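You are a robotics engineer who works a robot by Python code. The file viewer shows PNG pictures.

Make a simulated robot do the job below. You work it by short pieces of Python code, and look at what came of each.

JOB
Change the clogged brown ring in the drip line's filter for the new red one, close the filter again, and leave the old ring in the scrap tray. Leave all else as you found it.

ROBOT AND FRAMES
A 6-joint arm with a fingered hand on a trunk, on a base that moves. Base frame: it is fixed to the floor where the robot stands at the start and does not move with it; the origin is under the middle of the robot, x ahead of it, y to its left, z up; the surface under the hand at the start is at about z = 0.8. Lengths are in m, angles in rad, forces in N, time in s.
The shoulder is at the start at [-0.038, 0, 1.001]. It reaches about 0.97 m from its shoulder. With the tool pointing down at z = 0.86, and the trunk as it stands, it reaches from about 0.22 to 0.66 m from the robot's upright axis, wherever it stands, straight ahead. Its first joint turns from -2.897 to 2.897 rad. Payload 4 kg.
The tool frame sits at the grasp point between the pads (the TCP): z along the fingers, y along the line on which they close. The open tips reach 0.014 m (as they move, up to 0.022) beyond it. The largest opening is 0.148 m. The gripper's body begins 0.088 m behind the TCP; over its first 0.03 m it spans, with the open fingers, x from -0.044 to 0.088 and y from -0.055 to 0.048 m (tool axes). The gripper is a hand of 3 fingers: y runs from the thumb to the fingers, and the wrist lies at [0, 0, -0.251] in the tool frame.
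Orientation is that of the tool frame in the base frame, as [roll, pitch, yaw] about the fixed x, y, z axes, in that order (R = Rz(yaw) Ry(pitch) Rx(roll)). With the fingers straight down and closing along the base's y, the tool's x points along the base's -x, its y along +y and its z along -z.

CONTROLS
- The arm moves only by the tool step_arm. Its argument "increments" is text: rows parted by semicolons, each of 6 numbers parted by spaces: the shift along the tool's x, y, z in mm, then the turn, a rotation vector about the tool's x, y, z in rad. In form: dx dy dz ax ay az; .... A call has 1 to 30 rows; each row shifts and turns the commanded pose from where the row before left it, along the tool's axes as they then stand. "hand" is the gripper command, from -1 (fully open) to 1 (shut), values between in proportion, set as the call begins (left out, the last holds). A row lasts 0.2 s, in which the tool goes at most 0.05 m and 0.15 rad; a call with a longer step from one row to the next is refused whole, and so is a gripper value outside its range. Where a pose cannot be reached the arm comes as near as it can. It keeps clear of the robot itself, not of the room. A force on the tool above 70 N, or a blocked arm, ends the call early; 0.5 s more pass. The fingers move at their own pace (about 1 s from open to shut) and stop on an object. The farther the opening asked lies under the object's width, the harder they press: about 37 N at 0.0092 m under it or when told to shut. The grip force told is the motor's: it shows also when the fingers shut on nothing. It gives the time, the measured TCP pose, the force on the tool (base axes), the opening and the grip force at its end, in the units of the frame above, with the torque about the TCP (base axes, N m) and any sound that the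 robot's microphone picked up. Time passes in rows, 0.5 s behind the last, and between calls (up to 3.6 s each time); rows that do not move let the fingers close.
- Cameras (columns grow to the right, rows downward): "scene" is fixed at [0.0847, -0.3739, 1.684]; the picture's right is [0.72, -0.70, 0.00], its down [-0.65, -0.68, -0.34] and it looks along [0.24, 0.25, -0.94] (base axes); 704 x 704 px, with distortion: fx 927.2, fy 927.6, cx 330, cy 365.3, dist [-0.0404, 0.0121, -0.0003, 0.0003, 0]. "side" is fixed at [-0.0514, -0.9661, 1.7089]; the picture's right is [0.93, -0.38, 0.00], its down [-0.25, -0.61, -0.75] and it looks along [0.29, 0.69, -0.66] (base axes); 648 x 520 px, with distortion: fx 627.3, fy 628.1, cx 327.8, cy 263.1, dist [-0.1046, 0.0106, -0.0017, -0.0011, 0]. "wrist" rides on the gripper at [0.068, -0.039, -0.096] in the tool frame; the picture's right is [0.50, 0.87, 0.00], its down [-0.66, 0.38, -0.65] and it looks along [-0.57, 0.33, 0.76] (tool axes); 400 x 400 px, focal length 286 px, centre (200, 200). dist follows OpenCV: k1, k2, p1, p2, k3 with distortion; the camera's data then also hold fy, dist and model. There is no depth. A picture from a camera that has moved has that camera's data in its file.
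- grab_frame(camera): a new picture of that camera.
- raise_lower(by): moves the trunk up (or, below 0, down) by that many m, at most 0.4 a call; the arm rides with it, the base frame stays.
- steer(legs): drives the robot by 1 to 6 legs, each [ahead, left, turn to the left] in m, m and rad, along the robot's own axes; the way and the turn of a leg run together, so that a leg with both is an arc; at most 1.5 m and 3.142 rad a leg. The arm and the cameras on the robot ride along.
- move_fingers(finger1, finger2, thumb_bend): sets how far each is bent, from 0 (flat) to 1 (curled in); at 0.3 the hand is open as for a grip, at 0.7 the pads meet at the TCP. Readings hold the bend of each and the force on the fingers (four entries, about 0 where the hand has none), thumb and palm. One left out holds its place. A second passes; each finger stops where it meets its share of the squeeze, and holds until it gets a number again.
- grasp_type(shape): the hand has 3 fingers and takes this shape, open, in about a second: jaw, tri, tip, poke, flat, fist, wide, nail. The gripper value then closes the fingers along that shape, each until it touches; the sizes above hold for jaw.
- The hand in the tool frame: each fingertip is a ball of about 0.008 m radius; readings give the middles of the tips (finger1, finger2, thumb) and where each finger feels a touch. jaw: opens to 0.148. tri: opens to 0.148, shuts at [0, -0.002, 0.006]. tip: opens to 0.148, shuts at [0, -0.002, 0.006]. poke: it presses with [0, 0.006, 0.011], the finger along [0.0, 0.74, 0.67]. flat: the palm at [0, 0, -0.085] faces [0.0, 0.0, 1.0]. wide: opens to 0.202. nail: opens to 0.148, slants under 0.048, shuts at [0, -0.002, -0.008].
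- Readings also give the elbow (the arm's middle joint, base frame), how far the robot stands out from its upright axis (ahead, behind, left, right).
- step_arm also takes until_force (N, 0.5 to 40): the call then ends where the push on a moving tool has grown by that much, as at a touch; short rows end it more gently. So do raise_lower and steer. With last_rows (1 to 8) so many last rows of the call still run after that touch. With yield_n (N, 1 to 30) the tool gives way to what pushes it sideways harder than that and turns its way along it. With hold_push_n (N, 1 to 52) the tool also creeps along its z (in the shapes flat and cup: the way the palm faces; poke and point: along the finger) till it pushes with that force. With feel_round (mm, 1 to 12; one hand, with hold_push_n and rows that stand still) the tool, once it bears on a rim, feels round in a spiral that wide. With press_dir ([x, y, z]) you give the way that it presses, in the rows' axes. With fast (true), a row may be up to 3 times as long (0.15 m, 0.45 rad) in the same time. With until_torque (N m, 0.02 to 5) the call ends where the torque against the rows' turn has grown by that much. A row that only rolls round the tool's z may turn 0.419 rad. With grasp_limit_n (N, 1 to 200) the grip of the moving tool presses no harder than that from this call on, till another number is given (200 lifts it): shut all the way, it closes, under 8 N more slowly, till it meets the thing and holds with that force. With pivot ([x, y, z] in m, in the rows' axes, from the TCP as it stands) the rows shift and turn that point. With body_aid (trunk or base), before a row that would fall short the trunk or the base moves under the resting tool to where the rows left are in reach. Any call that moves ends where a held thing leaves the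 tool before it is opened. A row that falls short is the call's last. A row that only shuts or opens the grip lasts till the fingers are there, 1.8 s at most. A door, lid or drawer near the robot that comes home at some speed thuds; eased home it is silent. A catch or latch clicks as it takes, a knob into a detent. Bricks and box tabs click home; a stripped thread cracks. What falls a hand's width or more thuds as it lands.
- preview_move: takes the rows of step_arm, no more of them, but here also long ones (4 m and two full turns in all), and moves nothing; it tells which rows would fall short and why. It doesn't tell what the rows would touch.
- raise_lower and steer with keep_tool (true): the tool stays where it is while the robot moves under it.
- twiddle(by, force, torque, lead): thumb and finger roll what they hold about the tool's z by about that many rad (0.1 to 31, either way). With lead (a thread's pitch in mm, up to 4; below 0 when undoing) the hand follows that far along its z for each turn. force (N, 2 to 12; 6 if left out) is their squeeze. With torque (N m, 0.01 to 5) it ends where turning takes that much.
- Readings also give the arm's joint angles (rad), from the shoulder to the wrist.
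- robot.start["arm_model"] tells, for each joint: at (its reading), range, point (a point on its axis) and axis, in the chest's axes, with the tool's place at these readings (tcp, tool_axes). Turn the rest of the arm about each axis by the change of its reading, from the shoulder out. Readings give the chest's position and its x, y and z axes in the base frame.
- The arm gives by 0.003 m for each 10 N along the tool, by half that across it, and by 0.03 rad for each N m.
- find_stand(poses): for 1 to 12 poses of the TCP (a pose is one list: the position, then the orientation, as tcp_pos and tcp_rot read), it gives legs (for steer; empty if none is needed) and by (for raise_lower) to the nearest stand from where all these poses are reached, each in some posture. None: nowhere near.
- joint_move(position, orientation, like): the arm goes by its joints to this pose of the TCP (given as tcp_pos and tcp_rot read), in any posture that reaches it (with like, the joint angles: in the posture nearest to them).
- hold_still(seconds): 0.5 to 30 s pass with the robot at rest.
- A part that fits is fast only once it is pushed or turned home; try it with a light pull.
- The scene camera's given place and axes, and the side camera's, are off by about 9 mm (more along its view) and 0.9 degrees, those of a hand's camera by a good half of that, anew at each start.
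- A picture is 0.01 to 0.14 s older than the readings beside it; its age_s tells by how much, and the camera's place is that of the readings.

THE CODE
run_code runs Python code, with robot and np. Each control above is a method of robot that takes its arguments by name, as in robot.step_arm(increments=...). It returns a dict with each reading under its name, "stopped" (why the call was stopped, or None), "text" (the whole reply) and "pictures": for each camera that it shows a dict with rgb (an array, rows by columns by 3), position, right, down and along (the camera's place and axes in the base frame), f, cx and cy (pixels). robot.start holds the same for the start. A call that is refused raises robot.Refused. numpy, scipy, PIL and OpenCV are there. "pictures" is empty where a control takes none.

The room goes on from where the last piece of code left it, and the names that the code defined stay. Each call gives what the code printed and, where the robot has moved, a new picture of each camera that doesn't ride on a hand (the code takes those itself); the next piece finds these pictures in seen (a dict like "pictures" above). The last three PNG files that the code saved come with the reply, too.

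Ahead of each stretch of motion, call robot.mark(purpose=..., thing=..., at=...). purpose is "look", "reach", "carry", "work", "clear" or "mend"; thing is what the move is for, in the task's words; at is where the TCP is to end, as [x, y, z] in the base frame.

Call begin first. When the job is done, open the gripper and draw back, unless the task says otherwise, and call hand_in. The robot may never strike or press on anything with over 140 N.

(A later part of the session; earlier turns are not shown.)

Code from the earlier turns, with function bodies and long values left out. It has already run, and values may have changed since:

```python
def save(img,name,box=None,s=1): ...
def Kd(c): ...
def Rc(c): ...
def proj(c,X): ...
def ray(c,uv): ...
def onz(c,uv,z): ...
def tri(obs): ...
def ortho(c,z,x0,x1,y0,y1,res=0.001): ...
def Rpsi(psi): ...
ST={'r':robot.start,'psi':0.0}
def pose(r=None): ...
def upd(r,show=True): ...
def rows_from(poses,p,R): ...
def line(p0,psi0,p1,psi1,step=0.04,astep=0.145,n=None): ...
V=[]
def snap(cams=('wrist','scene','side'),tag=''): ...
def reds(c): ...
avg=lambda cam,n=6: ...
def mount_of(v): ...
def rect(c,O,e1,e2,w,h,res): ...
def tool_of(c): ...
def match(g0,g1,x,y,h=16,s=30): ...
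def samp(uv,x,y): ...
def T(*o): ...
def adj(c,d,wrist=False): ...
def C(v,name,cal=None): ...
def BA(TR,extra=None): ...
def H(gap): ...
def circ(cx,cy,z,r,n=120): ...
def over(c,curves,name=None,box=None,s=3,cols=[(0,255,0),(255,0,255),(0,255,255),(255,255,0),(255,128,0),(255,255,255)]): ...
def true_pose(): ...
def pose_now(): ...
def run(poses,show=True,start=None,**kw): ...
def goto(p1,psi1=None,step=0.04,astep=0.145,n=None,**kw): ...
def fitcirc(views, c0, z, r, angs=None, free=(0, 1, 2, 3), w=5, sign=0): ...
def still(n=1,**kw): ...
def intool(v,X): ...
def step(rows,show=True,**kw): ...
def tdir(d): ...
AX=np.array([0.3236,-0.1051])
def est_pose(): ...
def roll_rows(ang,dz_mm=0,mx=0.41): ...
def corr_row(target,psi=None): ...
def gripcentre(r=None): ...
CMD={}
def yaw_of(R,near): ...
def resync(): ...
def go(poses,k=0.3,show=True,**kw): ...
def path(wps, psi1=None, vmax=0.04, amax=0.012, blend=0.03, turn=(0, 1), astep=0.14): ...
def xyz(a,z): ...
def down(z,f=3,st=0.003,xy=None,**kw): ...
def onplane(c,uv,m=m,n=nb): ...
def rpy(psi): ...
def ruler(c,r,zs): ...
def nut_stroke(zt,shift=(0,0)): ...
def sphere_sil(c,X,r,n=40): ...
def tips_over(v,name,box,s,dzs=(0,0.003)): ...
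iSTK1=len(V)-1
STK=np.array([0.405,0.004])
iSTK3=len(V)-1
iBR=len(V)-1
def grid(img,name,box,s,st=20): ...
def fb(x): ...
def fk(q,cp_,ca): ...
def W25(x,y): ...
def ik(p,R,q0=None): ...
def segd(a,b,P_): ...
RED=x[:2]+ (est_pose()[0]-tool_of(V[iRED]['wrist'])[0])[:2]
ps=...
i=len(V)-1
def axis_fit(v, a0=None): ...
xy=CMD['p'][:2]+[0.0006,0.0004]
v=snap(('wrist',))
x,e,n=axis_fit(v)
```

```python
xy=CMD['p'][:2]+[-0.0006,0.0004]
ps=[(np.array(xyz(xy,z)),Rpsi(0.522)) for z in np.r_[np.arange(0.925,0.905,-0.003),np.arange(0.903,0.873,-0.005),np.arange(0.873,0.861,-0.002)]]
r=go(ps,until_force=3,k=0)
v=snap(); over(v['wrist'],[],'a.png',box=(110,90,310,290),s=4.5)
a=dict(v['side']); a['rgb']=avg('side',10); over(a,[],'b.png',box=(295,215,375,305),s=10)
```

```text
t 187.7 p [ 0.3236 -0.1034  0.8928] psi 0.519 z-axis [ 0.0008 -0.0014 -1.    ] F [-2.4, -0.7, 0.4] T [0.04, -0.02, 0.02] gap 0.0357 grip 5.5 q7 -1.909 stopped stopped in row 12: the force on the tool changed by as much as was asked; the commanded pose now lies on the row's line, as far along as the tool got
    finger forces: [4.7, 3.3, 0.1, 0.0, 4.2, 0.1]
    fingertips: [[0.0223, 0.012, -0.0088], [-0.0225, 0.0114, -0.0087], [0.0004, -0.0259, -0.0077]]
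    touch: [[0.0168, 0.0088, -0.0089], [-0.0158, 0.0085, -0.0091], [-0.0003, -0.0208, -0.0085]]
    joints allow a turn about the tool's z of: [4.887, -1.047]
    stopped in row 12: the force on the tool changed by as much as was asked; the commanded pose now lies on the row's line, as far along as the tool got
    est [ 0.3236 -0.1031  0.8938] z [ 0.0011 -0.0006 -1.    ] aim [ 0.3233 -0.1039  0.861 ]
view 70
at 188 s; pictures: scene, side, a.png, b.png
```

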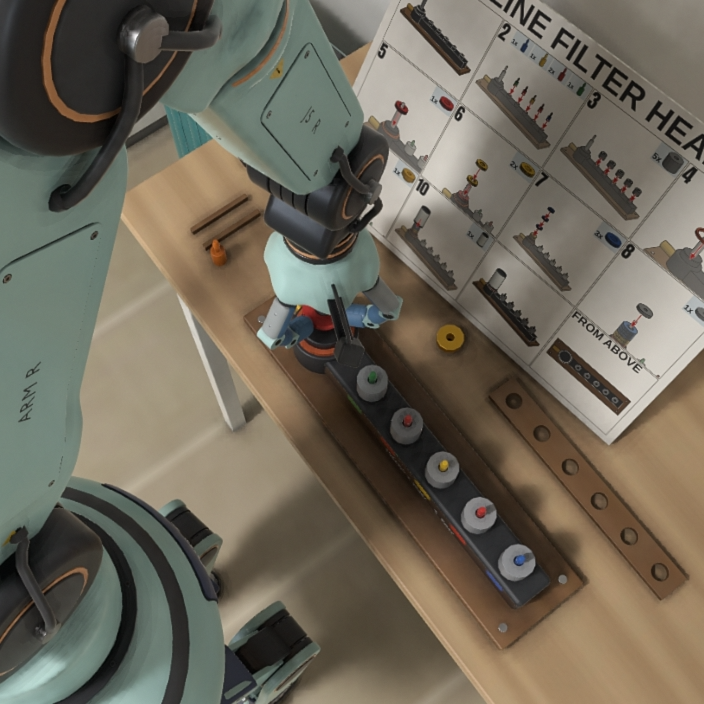

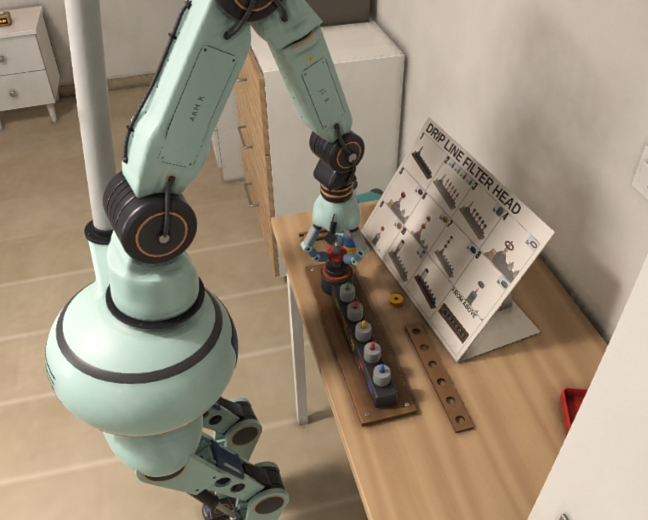

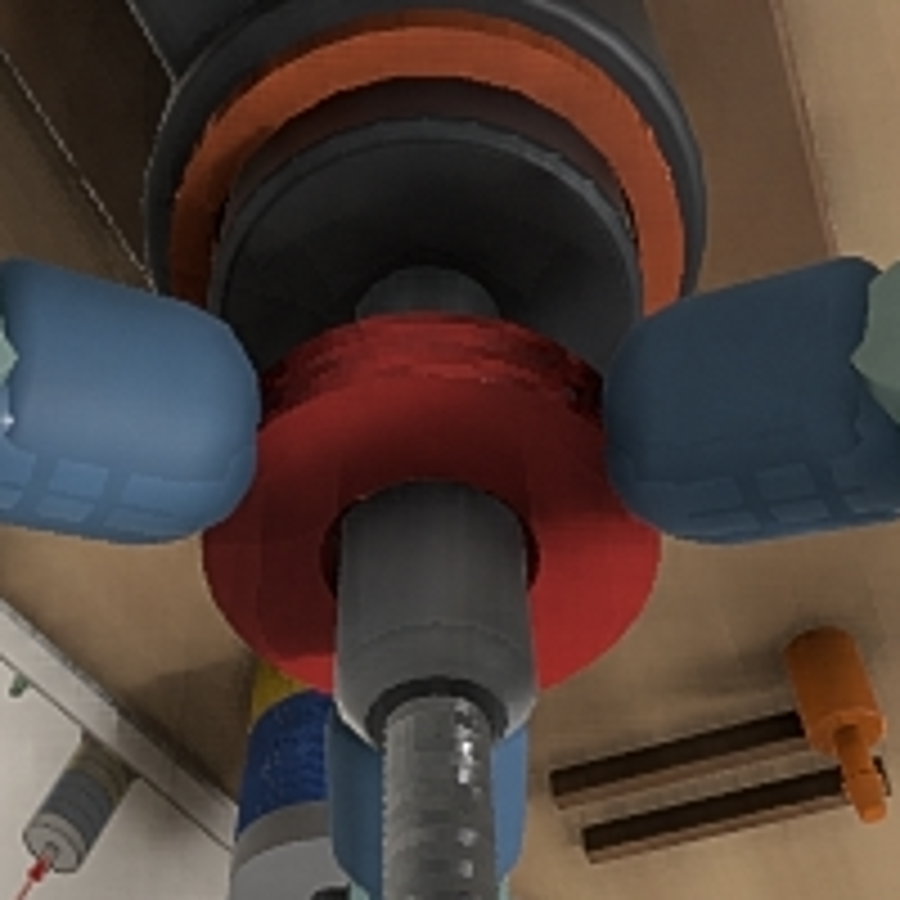

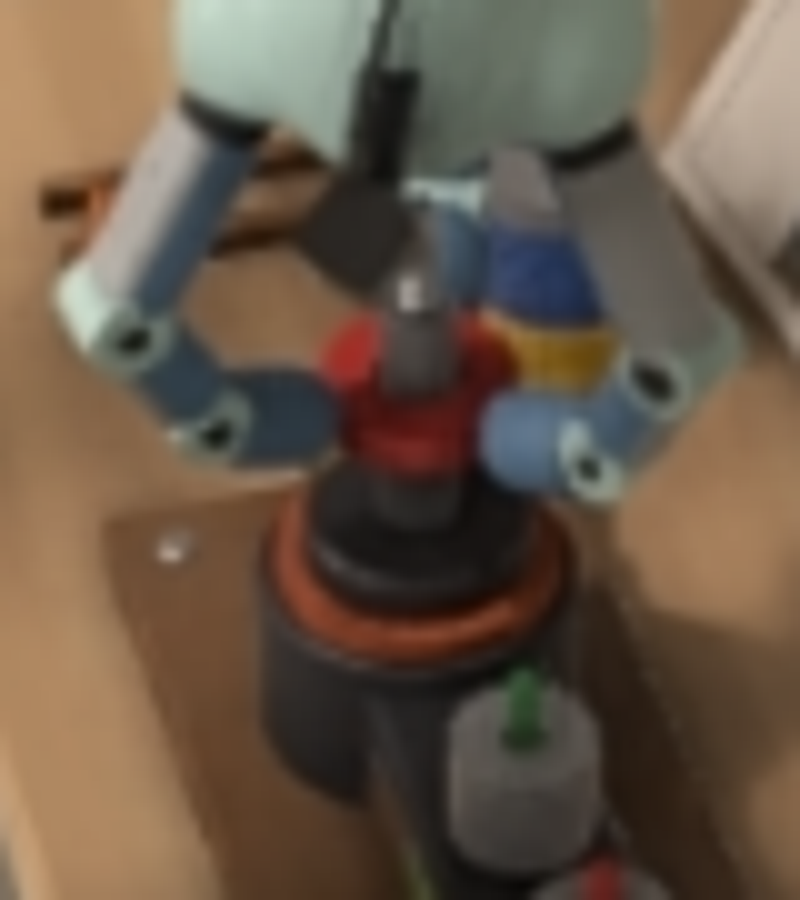

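```python
xy=CMD['p'][:2]+[-0.0006,-0.0003]; z=CMD['p'][2]
ps=[(np.array(xyz(xy,zz)),CMD['R']) for zz in np.r_[np.arange(z-0.002,0.873,-0.005),np.arange(0.872,0.861,-0.002)]]
r=go(ps,until_force=4,k=0)
v=snap(); over(v['wrist'],[],'a.png',box=(110,90,310,290),s=4.5)
a=dict(v['side']); a['rgb']=avg('side',10); over(a,[],'b.png',box=(295,215,375,305),s=10)
```

```text
t 190.2 p [ 0.3245 -0.1057  0.8654] psi 0.519 z-axis [ 0.0008 -0.0014 -1.    ] F [0.3, 1.4, 1.4] T [0.01, -0.01, 0.0] gap 0.036 grip 6.1 q7 -1.899 stopped stopped in row 10: the force on the tool changed by as much as was asked; the commanded pose now lies on the row's line, as far along as the tool got
    finger forces: [4.7, 4.4, 0.0, 0.1, 5.2, 0.0]
    fingertips: [[0.0223, 0.012, -0.0088], [-0.0225, 0.0114, -0.0087], [-0.0006, -0.0253, -0.0091]]
    touch: [[0.0168, 0.0089, -0.0076], [-0.0164, 0.0092, -0.0092], [0.0, -0.0196, -0.0086]]
    joints allow a turn about the tool's z of: [4.887, -1.047]
    stopped in row 10: the force on the tool changed by as much as was asked; the commanded pose now lies on the row's line, as far along as the tool got
    est [ 0.3242 -0.1058  0.8664] z [ 0.0008 -0.0008 -1.    ] aim [ 0.323  -0.1034  0.862 ]
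view 71
at 190 s; pictures: scene, side, a.png, b.png
```

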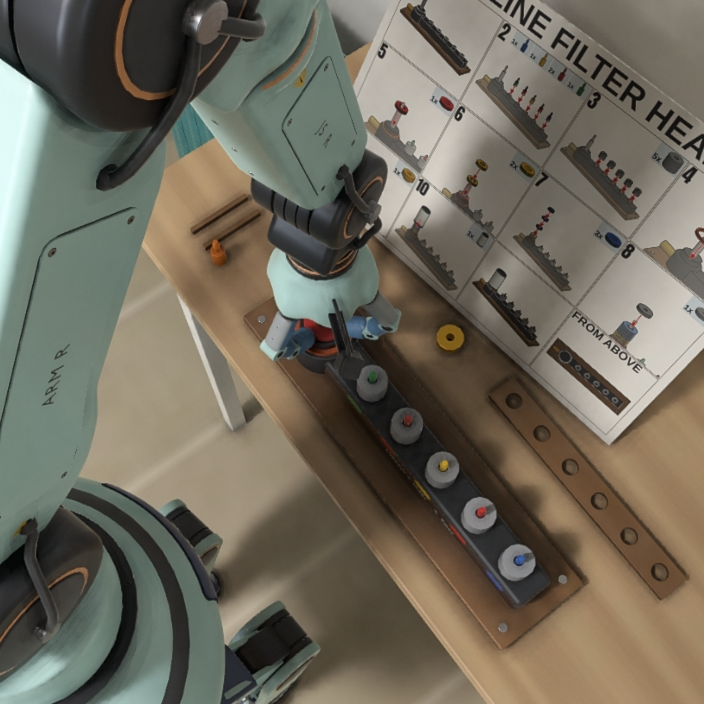

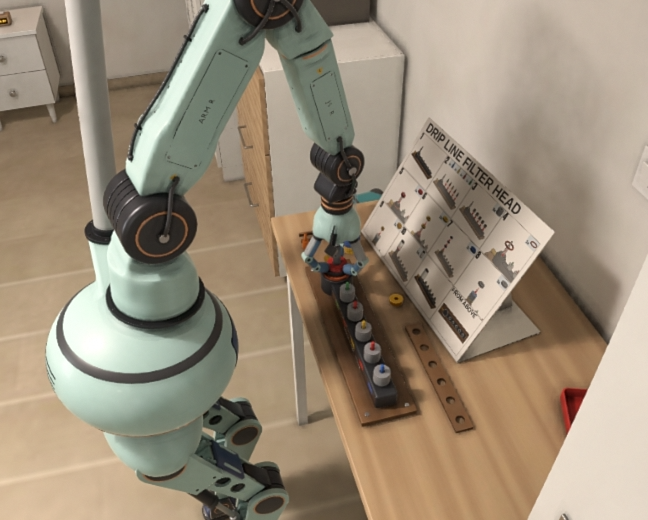

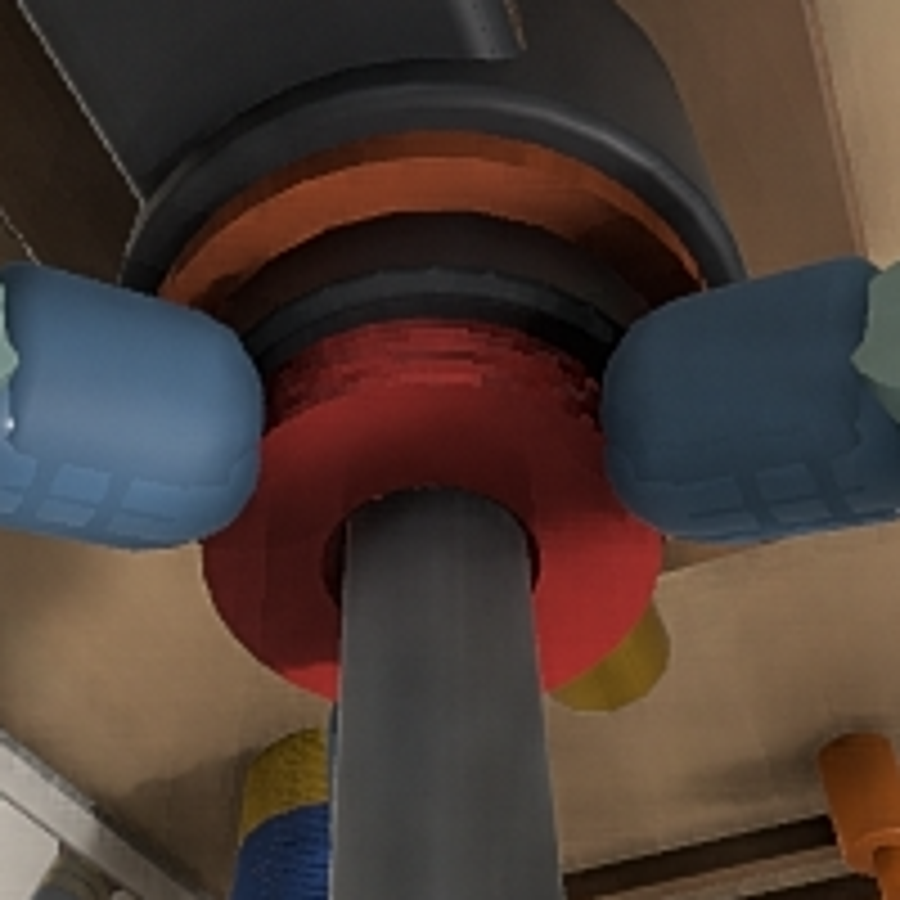

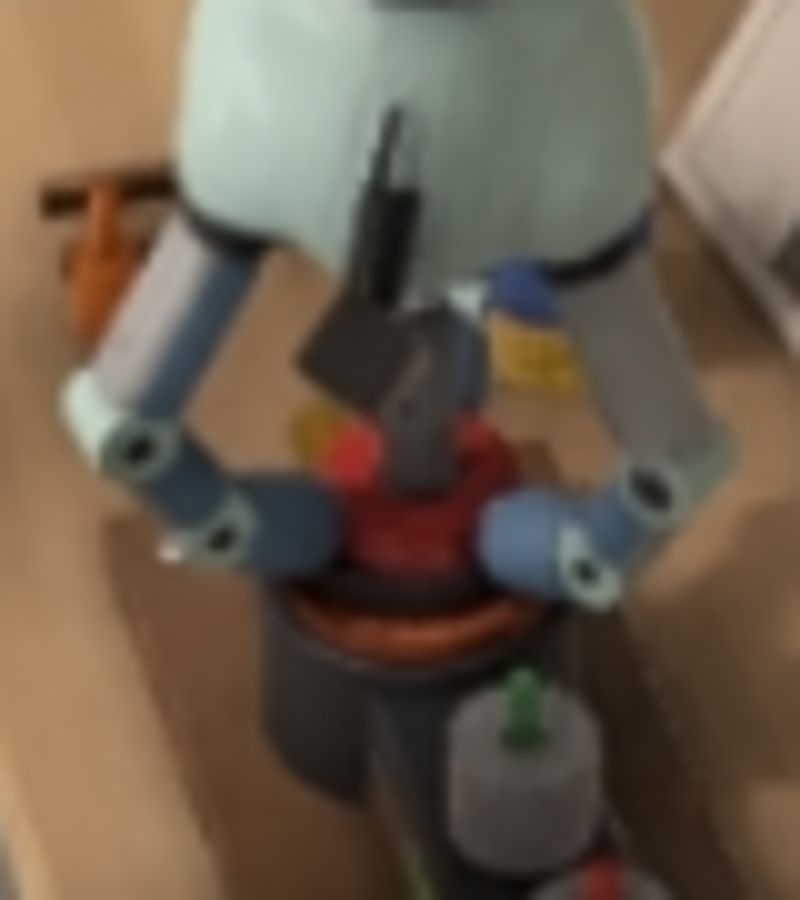

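```python
CMD['p'][:2]=(CMD['p'][:2]+np.array([0.323,-0.1034]))/2
robot.mark(purpose='clear',thing='new red ring',at=xyz(AX,0.965))
step([[0]*6]*2,hand=H(0.048),show=False)
go(path([xyz(AX+[0,0.0005],0.965)],vmax=0.025,amax=0.008),show=False)
v=snap(('wrist',)); over(v['wrist'],[],'a.png',box=(120,20,290,220),s=4.5); iREDSEAT=len(V)-1
c=C(V[iSTK3],'wrist'); x,e,n=fitcirc([c],STK,0.8535,0.02,free=(0,1,3),angs=np.linspace(-1.7,1.7,40),w=5); print(x,e,n)
STK=x[:2]
robot.mark(purpose='reach',thing='washer with the blue and yellow rings',at=xyz(STK,0.80))
go(path([xyz(STK,0.965),xyz(STK,0.88)],psi1=0.40,blend=0.05))
v=snap(); over(v['wrist'],[],'b.png',box=(80,40,330,300),s=3.5)
c=C(v,'wrist'); x,e,n=fitcirc([c],STK,0.8535,0.02,free=(0,1,3),angs=np.linspace(-1.7,1.7,40),w=5); print(x,e,n,intool(v,x[:3]))
x2,e,n=fitcirc([c],STK,0.80,0.02,free=(0,1),angs=np.pi+np.linspace(-1.2,1.2,40),w=4); print(x2,e,n,intool(v,x2[:3]))
```

```text
view 72
[0.4054 0.0047 0.8535 0.0202] 0.14 40
t 195.3 p [0.4062 0.0042 0.8775] psi 0.404 z-axis [-0.0052 -0.0005 -1.    ] F [-0.4, 0.0, -0.6] T [-0.01, 0.01, 0.01] gap 0.049 grip 0.0 q7 -1.55 stopped None
    finger forces: [0.0, 0.1, 0.0, 0.0, 0.1, 0.0]
    fingertips: [[0.0276, 0.0164, -0.0083], [-0.0278, 0.0162, -0.0079], [-0.0005, -0.0307, -0.0088]]
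    joints allow a turn about the tool's z of: [4.538, -1.396]
    est [0.406  0.0044 0.8774] z [-0.006  0.    -1.   ] aim [0.4054 0.0047 0.88  ]
view 73
[0.4057 0.004  0.8535 0.0199] 0.16 40 [ 0.0001 -0.0007  0.0237]
[0.4055 0.0048 0.8    0.02  ] 0.18 34 [-0.0004  0.      0.0772]
at 195 s; pictures: scene, side, a.png, b.png
```

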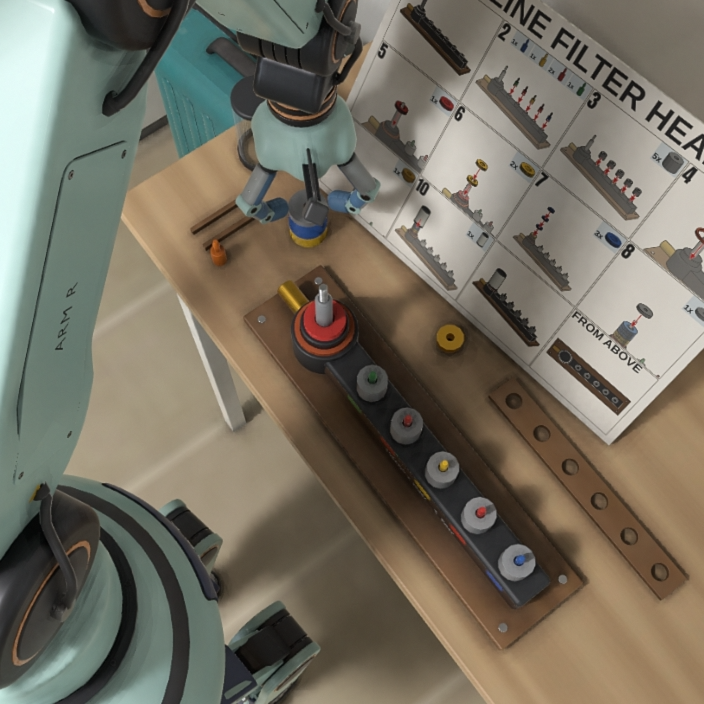

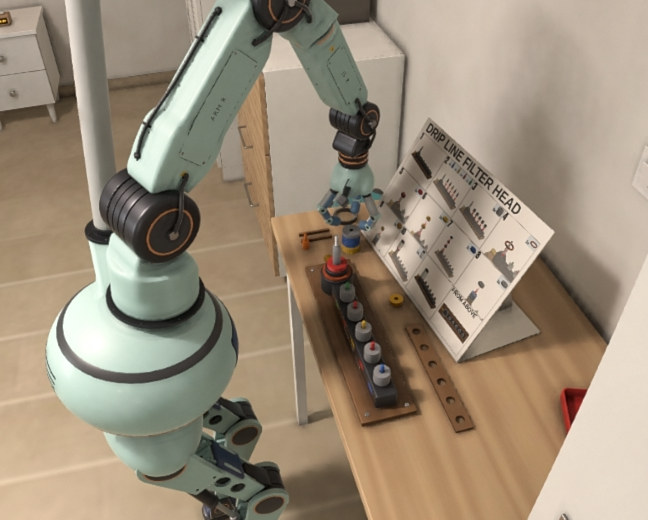

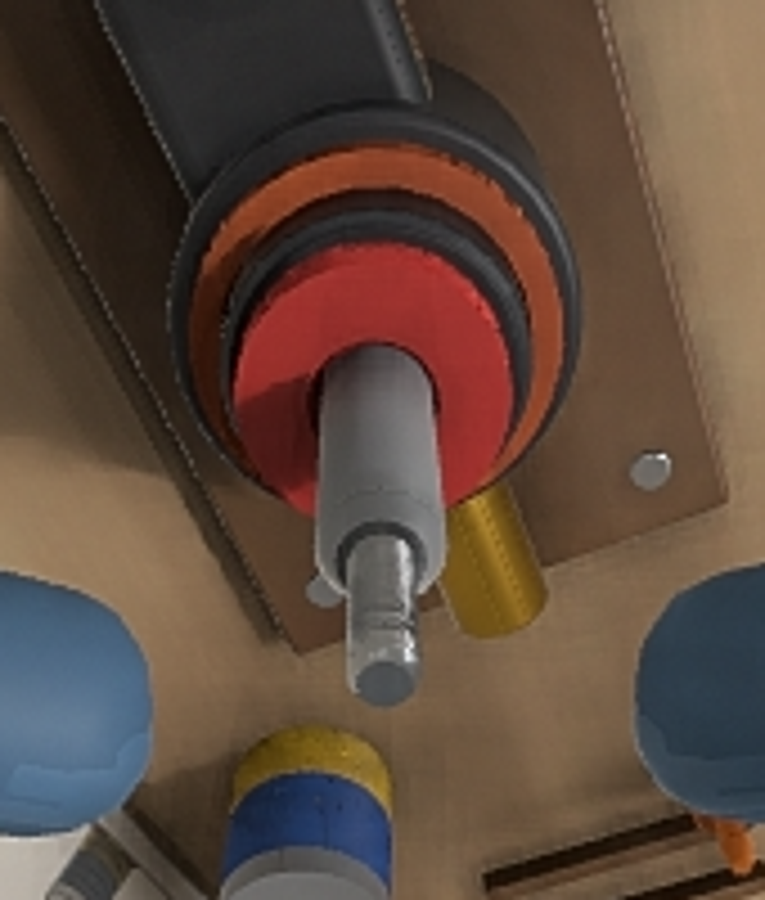

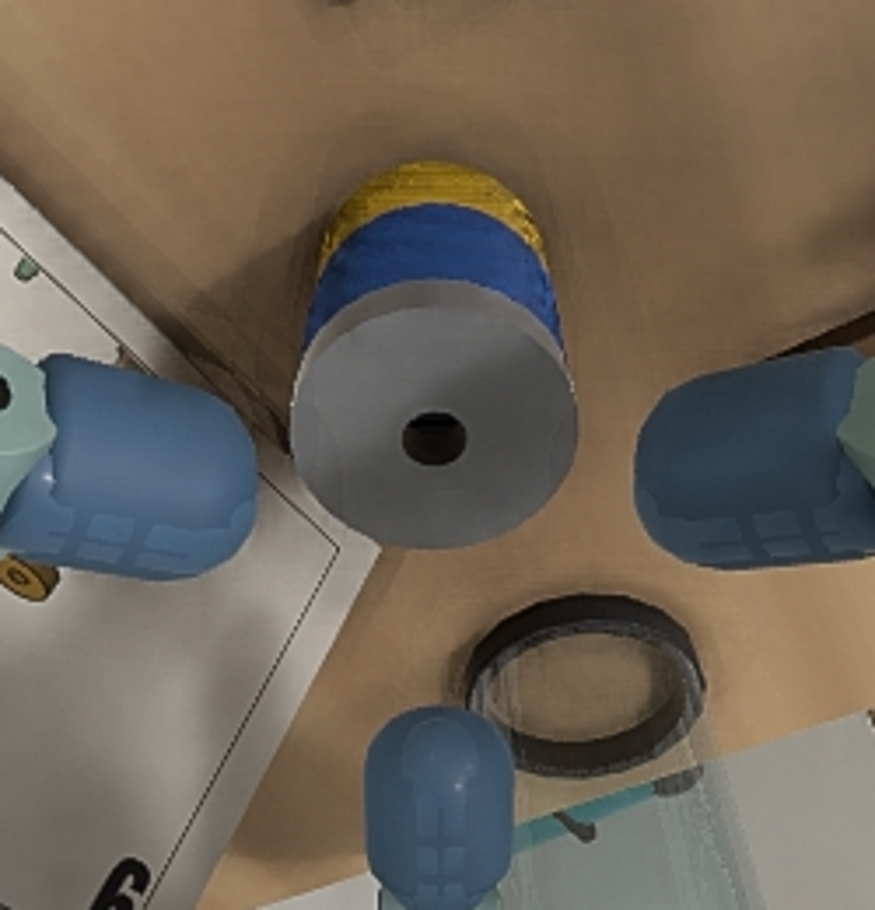

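```python
STK=np.array([0.4056,0.0044]); CMD['p'][2]=est_pose()[0][2]
r=go(path([xyz(STK,0.808)],vmax=0.015,amax=0.006))
r=down(0.794,3,st=0.002,xy=STK)
robot.mark(purpose='carry',thing='washer with the blue and yellow rings',at=xyz(AX,0.876))
r=step([[0]*6]*2,hand=1,grasp_limit_n=8,hold_push_n=5); print(gripcentre())
v=snap(('wrist',)); over(v['wrist'],[],'a.png',box=(100,110,320,370),s=3.5); iS5=len(V)-1
resync(); CMD['p'][:2]=(CMD['p'][:2]+STK)/2; p=CMD['p'].copy()
go([(p+[0,0,z],CMD['R']) for z in(0.002,0.005,0.009,0.012,0.014)])
v=snap(); over(v['wrist'],[],'b.png',box=(100,110,320,370),s=3.5)
a=dict(v['side']); a['rgb']=avg('side',10); over(a,[],'c.png',box=(310,190,390,280),s=10)
```

```text
t 197.1 p [0.4042 0.0056 0.8109] psi 0.404 z-axis [-0.0052 -0.0005 -1.    ] F [0.6, 0.8, -0.5] T [-0.01, 0.01, 0.0] gap 0.049 grip 0.0 q7 -1.518 stopped None
    finger forces: [0.0, 0.0, 0.1, 0.1, 0.1, 0.1]
    fingertips: [[0.0276, 0.0164, -0.0083], [-0.0278, 0.0162, -0.0079], [-0.0005, -0.0307, -0.0088]]
    joints allow a turn about the tool's z of: [4.538, -1.396]
    est [0.4045 0.0052 0.8109] z [-0.005  -0.0003 -1.    ] aim [0.4056 0.0044 0.808 ]
t 199.1 p [0.4044 0.0049 0.8002] psi 0.404 z-axis [-0.006   0.0013 -1.    ] F [0.6, -0.2, 0.1] T [-0.01, 0.01, -0.02] gap 0.0486 grip 0.0 q7 -1.517 stopped stopped in row 8: the force on the tool changed by as much as was asked; the commanded pose now lies on the row's line, as far along as the tool got
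    finger forces: [0.5, 0.0, 0.1, 0.0, 0.0, 0.0]
    fingertips: [[0.0276, 0.0164, -0.0083], [-0.0278, 0.0162, -0.0079], [-0.0005, -0.0307, -0.0088]]
    touch: [[0.0227, 0.0162, 0.0006], -, -]
    joints allow a turn about the tool's z of: [4.538, -1.396]
    stopped in row 8: the force on the tool changed by as much as was asked; the commanded pose now lies on the row's line, as far along as the tool got
    est [0.4045 0.0057 0.8004] z [-0.0063  0.002  -1.    ] aim [0.4056 0.0044 0.794 ]
t 200.9 p [0.4056 0.0044 0.7986] psi 0.404 z-axis [-0.0034  0.0003 -1.    ] F [-0.4, -1.4, 5.6] T [-0.06, -0.03, 0.0] gap 0.0358 grip 7.9 q7 -1.511 stopped None
    mean force: [-0.34, 0.03, 5.39]
    finger forces: [6.2, 7.1, 0.0, 0.1, 7.4, 0.0]
    fingertips: [[0.0208, 0.0117, -0.009], [-0.0222, 0.012, -0.0087], [-0.0002, -0.0249, -0.0087]]
    touch: [[0.0165, 0.0109, -0.0059], [-0.0179, 0.0096, -0.0047], [0.0008, -0.0206, -0.0037]]
    joints allow a turn about the tool's z of: [4.538, -1.396]
    cam-pose [0.4057 0.0055 0.7992] z [-0.0035  0.0009 -1.    ]
(array([-0.0008, -0.0002]), np.float64(0.024662666666666666))
view 74
t 202.2 p [0.4058 0.0036 0.8105] psi 0.404 z-axis [-0.0034  0.0003 -1.    ] F [-0.1, -1.2, -0.6] T [-0.01, -0.03, 0.0] gap 0.0354 grip 7.4 q7 -1.525 stopped None
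    finger forces: [5.1, 5.3, 0.1, 0.1, 5.0, 0.1]
    fingertips: [[0.0208, 0.0117, -0.009], [-0.0222, 0.012, -0.0087], [-0.0002, -0.0249, -0.0087]]
    touch: [[0.0156, 0.0103, -0.0076], [-0.0183, 0.0078, -0.0058], [0.0012, -0.0202, -0.0066]]
    joints allow a turn about the tool's z of: [4.538, -1.396]
    est [0.4057 0.004  0.8116] z [-0.0037  0.0005 -1.    ] aim [0.4056 0.0047 0.8129]
view 75
at 202 s; pictures: scene, side, a.png, b.png, c.png
```

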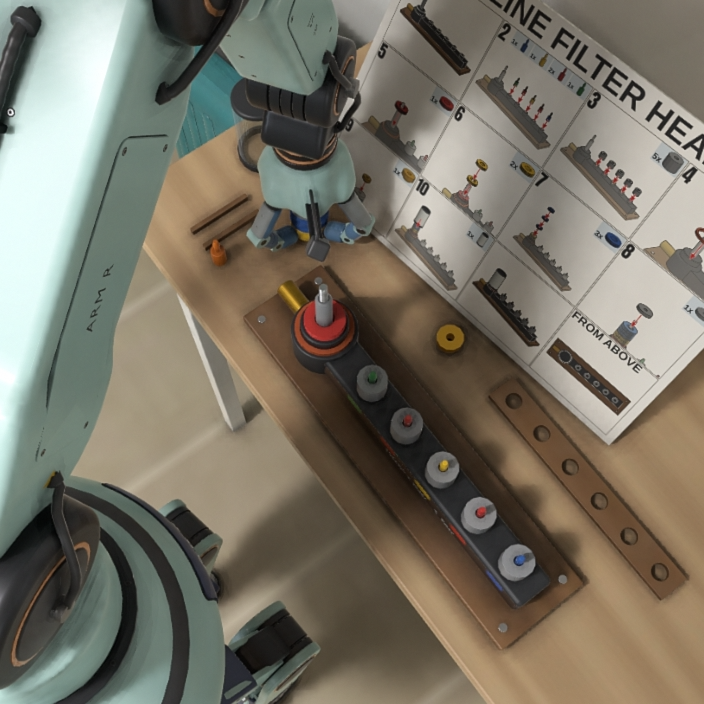

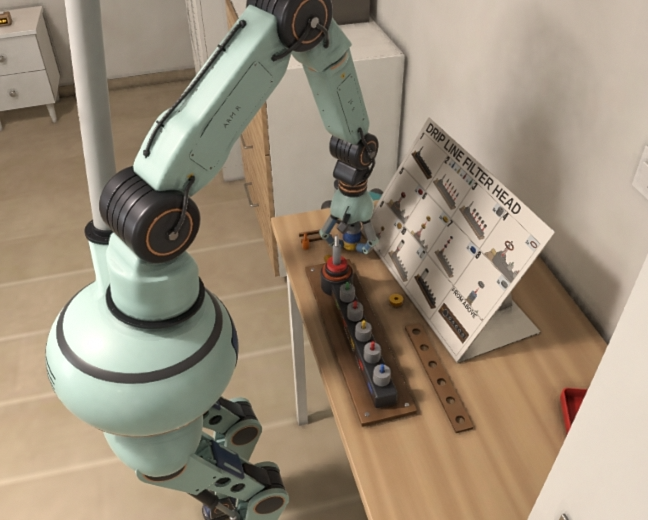

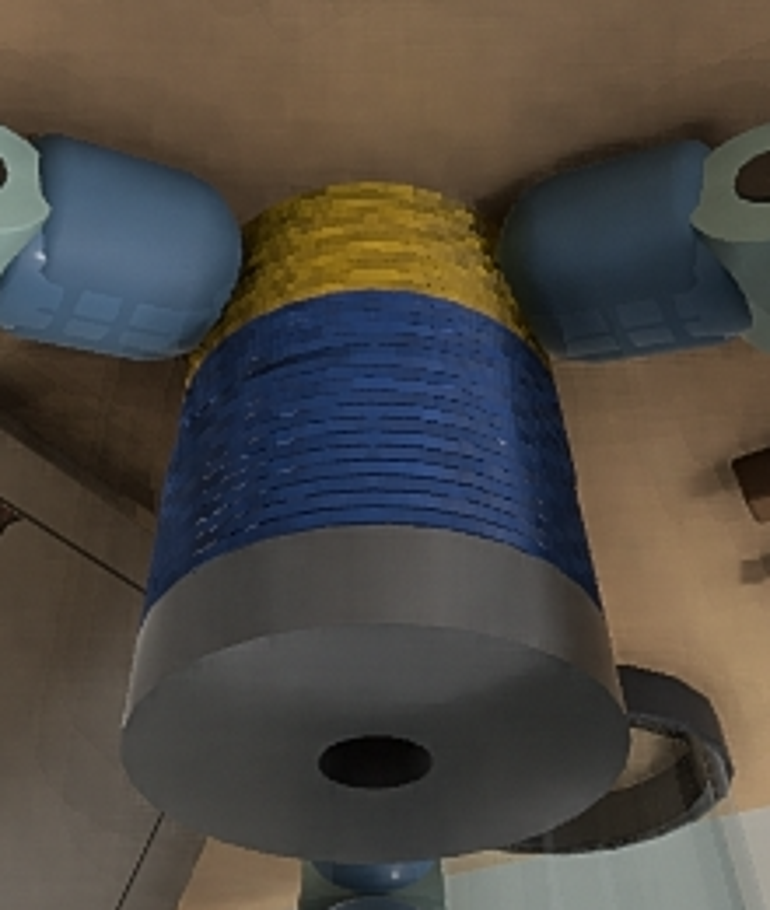

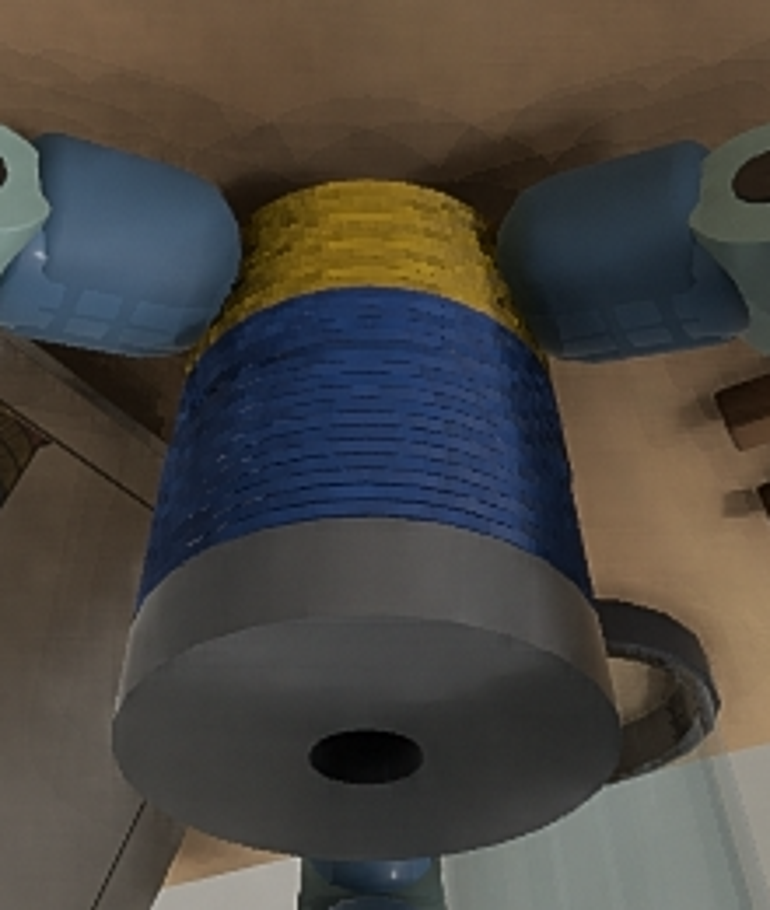

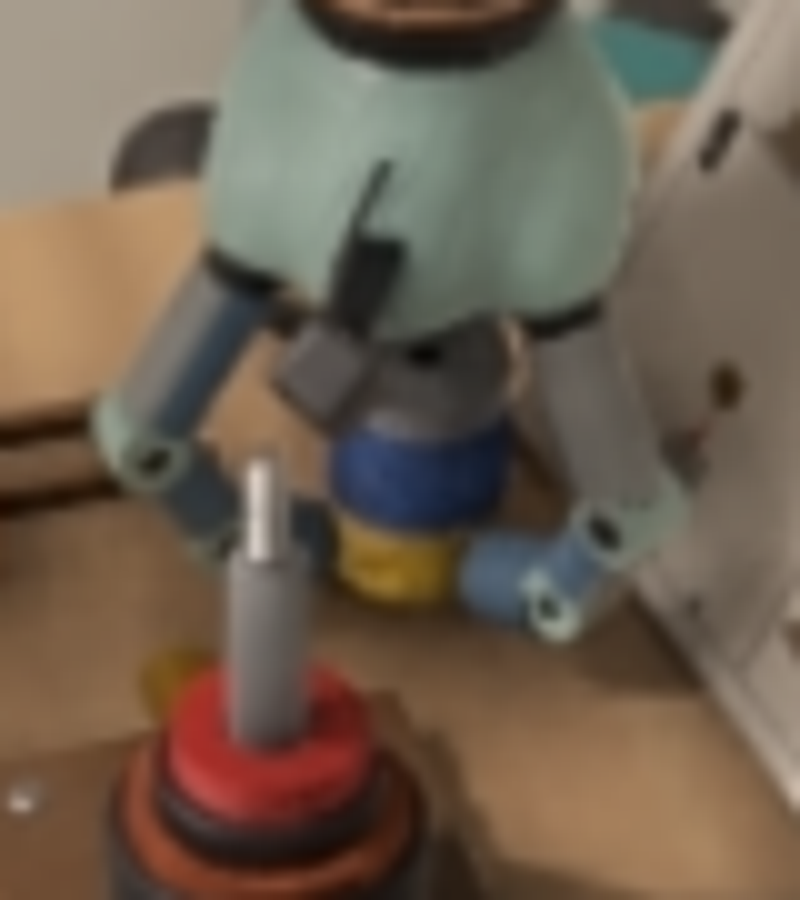

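```python
AXc=np.array([0.3236,-0.1046])
ps=path([xyz(STK,0.978),xyz(AXc,0.978)],blend=0.05,vmax=0.02,amax=0.004); print(len(ps)); go(ps)
v=snap(); iS6=len(V)-1
c=C(v,'wrist'); p,R=tool_of(v['wrist'])
x,e,n=axis_fit(v); print('axis',x,e,n,intool(v,x[:3]))
def stack_fit(v):
    c=C(v,'wrist'); p,R=tool_of(v['wrist']); out={}
    for nm,dz,angs in [('yellow bottom',0.0008,np.pi+np.linspace(-0.75,0.75,30)),('blue bottom',0.019,np.pi+np.linspace(-0.95,0.95,30)),('washer bottom',0.046,np.pi+np.linspace(-1.2,1.2,30)),('washer top',0.054,np.linspace(-1.5,1.5,40))]:
        x,e,n=fitcirc([c],p[:2],p[2]+dz,0.02,free=(0,1,2) if nm=='washer top' else (0,1),angs=angs,w=6); out[nm]=intool(v,x[:3]); print(nm,out[nm],e,n)
    return out
stack_fit(V[iS5]); print(); stack_fit(v)
over(c,[np.array([p+R@[0,0,z] for z in np.arange(-0.06,0.12,0.003)])],'a.png',box=(110,20,310,370),s=3)
```

```text
19
t 206.4 p [ 0.3219 -0.105   0.9764] psi 0.404 z-axis [ 0.0026  0.0016 -1.    ] F [-0.1, 0.6, -0.6] T [-0.03, 0.0, -0.01] gap 0.0338 grip 7.7 q7 -1.817 stopped None
    finger forces: [4.6, 5.4, 0.0, 0.0, 5.4, 0.1]
    fingertips: [[0.0197, 0.0121, -0.0077], [-0.0222, 0.012, -0.0087], [-0.0002, -0.0249, -0.0087]]
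    touch: [[0.0159, 0.0101, -0.0048], [-0.0175, 0.0088, -0.005], [-0.0002, -0.0204, -0.0044]]
    joints allow a turn about the tool's z of: [4.712, -1.222]
    est [ 0.322  -0.1045  0.9763] z [ 0.0028  0.0015 -1.    ] aim [ 0.3236 -0.1046  0.978 ]
view 76
axis [ 0.3234 -0.1041  0.8545  0.0295] 0.18 46 [-0.0007 -0.0007  0.1217]
yellow bottom [-0.0017  0.0002 -0.0008] 0.23 27
blue bottom [-0.0017  0.0003 -0.019 ] 0.15 30
washer bottom [-0.0023  0.     -0.046 ] 0.44 29
washer top [-0.0005 -0.0006 -0.0554] 0.2 33

yellow bottom [-0.0011  0.0001 -0.0008] 0.18 30
blue bottom [-0.0015  0.0008 -0.019 ] 0.16 30
washer bottom [-0.0002 -0.0003 -0.046 ] 0.52 22
washer top [-0.001  -0.0001 -0.0549] 0.25 40
at 206 s; pictures: scene, side, a.png
```

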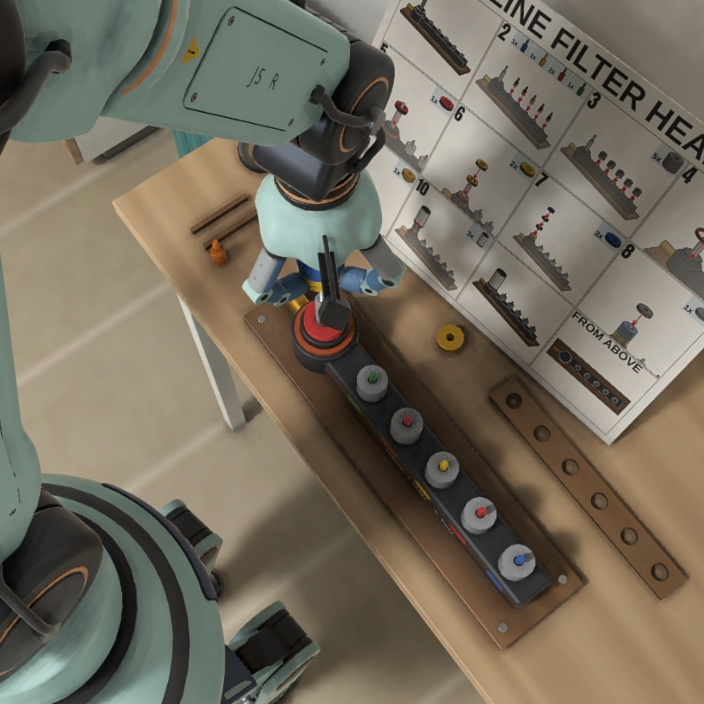

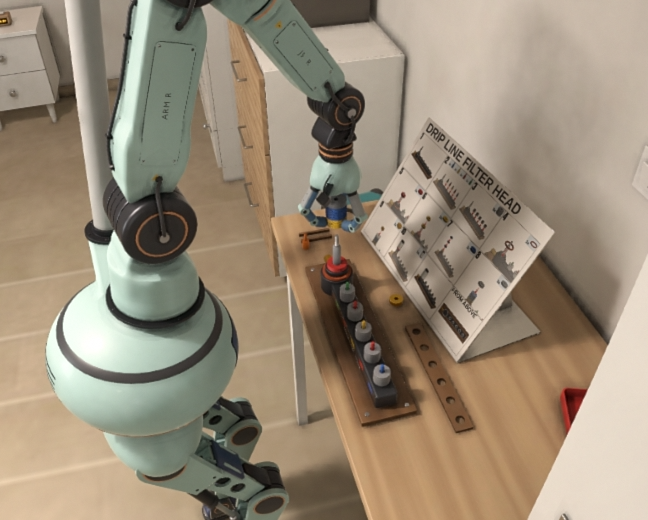

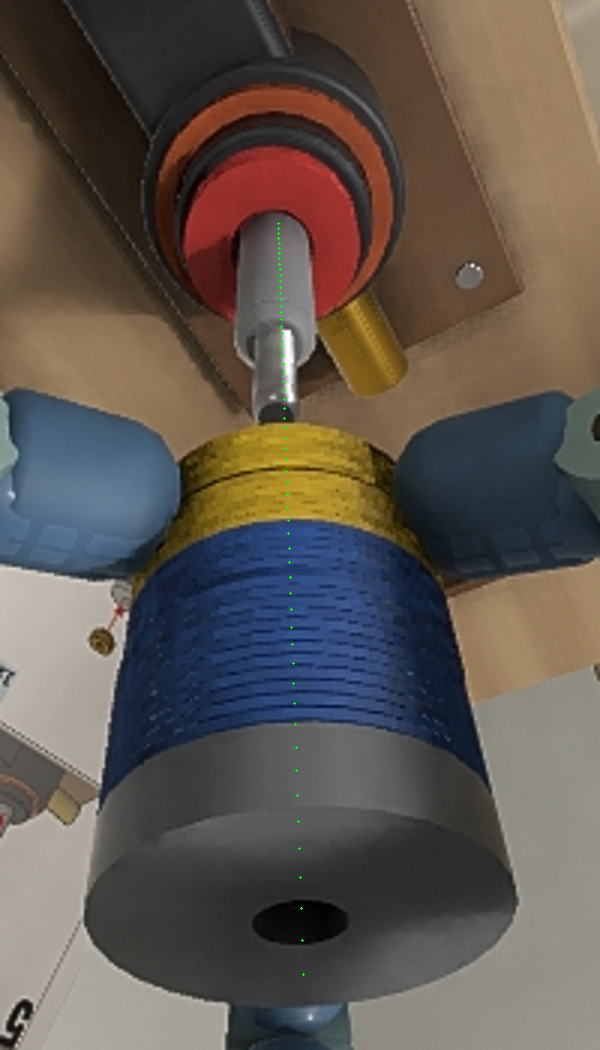

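```python
xy=CMD['p'][:2]+[0.0002,-0.0006]; z=CMD['p'][2]
ps=[(np.array(xyz(xy,zz)),CMD['R']) for zz in np.arange(z-0.004,0.927,-0.0049)]
r=go(ps,until_force=3,k=0)
v=snap(); c=C(v,'wrist'); p,R=tool_of(v['wrist'])
x,e,n=axis_fit(v); print('axis',x,e,n,intool(v,x[:3])); stack_fit(v)
over(c,[np.array([p+R@[0,0,z] for z in np.arange(-0.06,0.07,0.003)])],'a.png',box=(110,50,310,370),s=3.2)
```

```text
t 208.8 p [ 0.3244 -0.105   0.9283] psi 0.404 z-axis [ 0.0017  0.0012 -1.    ] F [-0.3, -0.3, -0.6] T [0.01, -0.03, 0.0] gap 0.0338 grip 7.7 q7 -1.813 stopped None
    finger forces: [4.6, 5.4, 0.1, 0.0, 5.3, 0.0]
    fingertips: [[0.0197, 0.0121, -0.0077], [-0.0222, 0.012, -0.0087], [-0.0002, -0.0249, -0.0087]]
    touch: [[0.0159, 0.0099, -0.0037], [-0.0182, 0.0089, -0.004], [-0.0002, -0.0194, -0.005]]
    joints allow a turn about the tool's z of: [4.712, -1.222]
    est [ 0.3237 -0.105   0.9287] z [ 0.0015  0.0013 -1.    ] aim [ 0.3233 -0.1052  0.9294]
view 77
axis [ 0.3239 -0.1031  0.8545  0.0297] 0.14 42 [-0.0014  0.0014  0.0746]
yellow bottom [-0.0011  0.0001 -0.0008] 0.12 30
blue bottom [-0.0015  0.0009 -0.019 ] 0.17 30
washer bottom [-0.0018  0.0015 -0.046 ] 0.39 28
washer top [-0.0009  0.     -0.0549] 0.22 40
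at 209 s; pictures: scene, side, a.png
```

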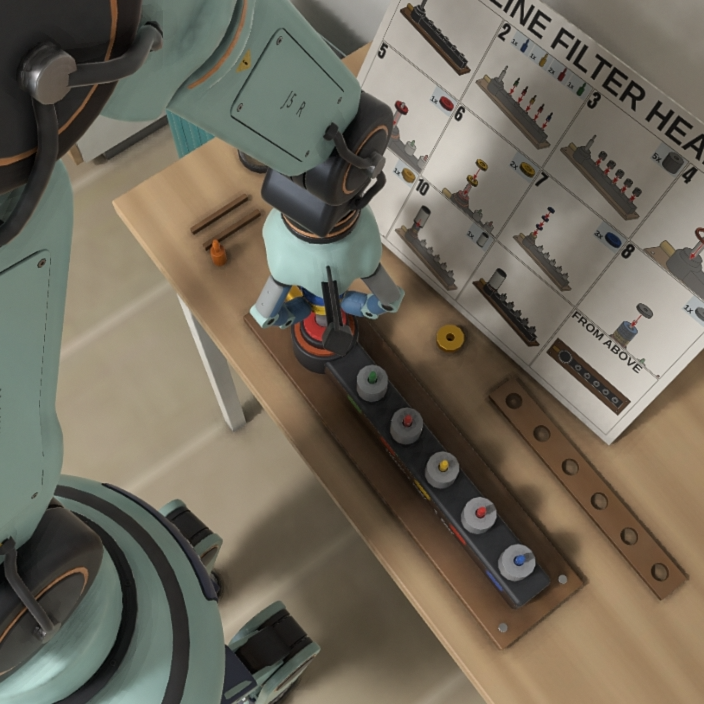

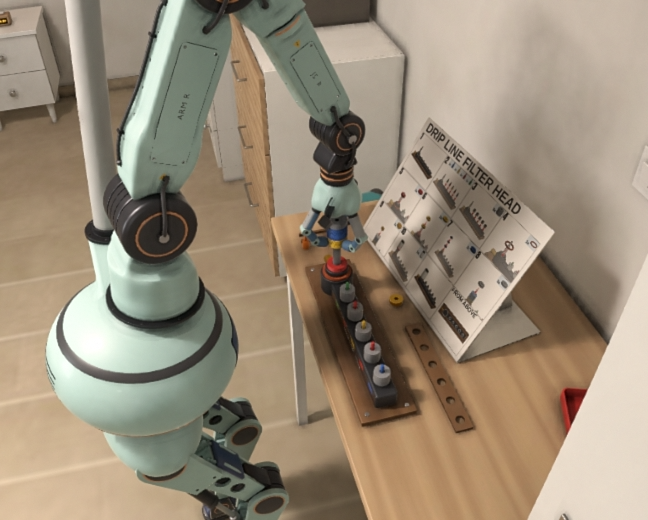

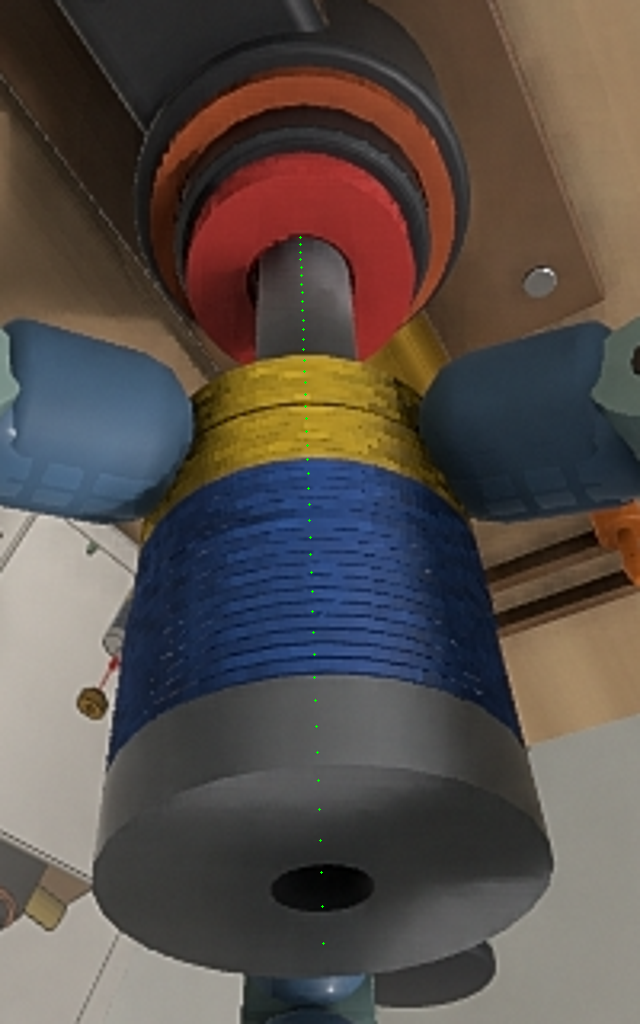

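```python
xy=CMD['p'][:2]+[-0.0005,0.0008]; z=CMD['p'][2]
ps=[(np.array(xyz(xy,zz)),CMD['R']) for zz in np.linspace(z-0.002,0.896,12)]
r=go(ps,until_force=4,k=0)
v=snap(); c=C(v,'wrist'); p,R=tool_of(v['wrist'])
x,e,n=axis_fit(v); print('axis',x,e,n,intool(v,x[:3])); stack_fit(v)
over(c,[],'a.png',box=(110,70,310,380),s=3.2)
```

```text
t 211.6 p [ 0.3231 -0.1053  0.8953] psi 0.404 z-axis [ 0.0017  0.0012 -1.    ] F [-0.8, -0.6, -0.4] T [-0.01, 0.02, 0.03] gap 0.0339 grip 8.1 q7 -1.801 stopped None
    finger forces: [4.7, 4.7, 0.1, 0.0, 5.0, 0.0]
    fingertips: [[0.0203, 0.0118, -0.0082], [-0.0222, 0.012, -0.0087], [-0.0002, -0.0249, -0.0087]]
    touch: [[0.0163, 0.0088, -0.0033], [-0.0176, 0.0093, -0.0042], [-0.0016, -0.0192, -0.004]]
    joints allow a turn about the tool's z of: [4.712, -1.222]
    est [ 0.3228 -0.1051  0.8958] z [ 0.0022  0.0012 -1.    ] aim [ 0.3228 -0.1044  0.896 ]
view 78
axis [ 0.3248 -0.1034  0.8545  0.03  ] 0.13 39 [-0.0025  0.0005  0.0417]
yellow bottom [-0.0013 -0.     -0.0008] 0.14 30
blue bottom [-0.0016  0.0004 -0.019 ] 0.19 30
washer bottom [-0.0018  0.0009 -0.046 ] 0.49 29
washer top [-0.001  -0.0003 -0.055 ] 0.28 40
at 212 s; pictures: scene, side, a.png
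```

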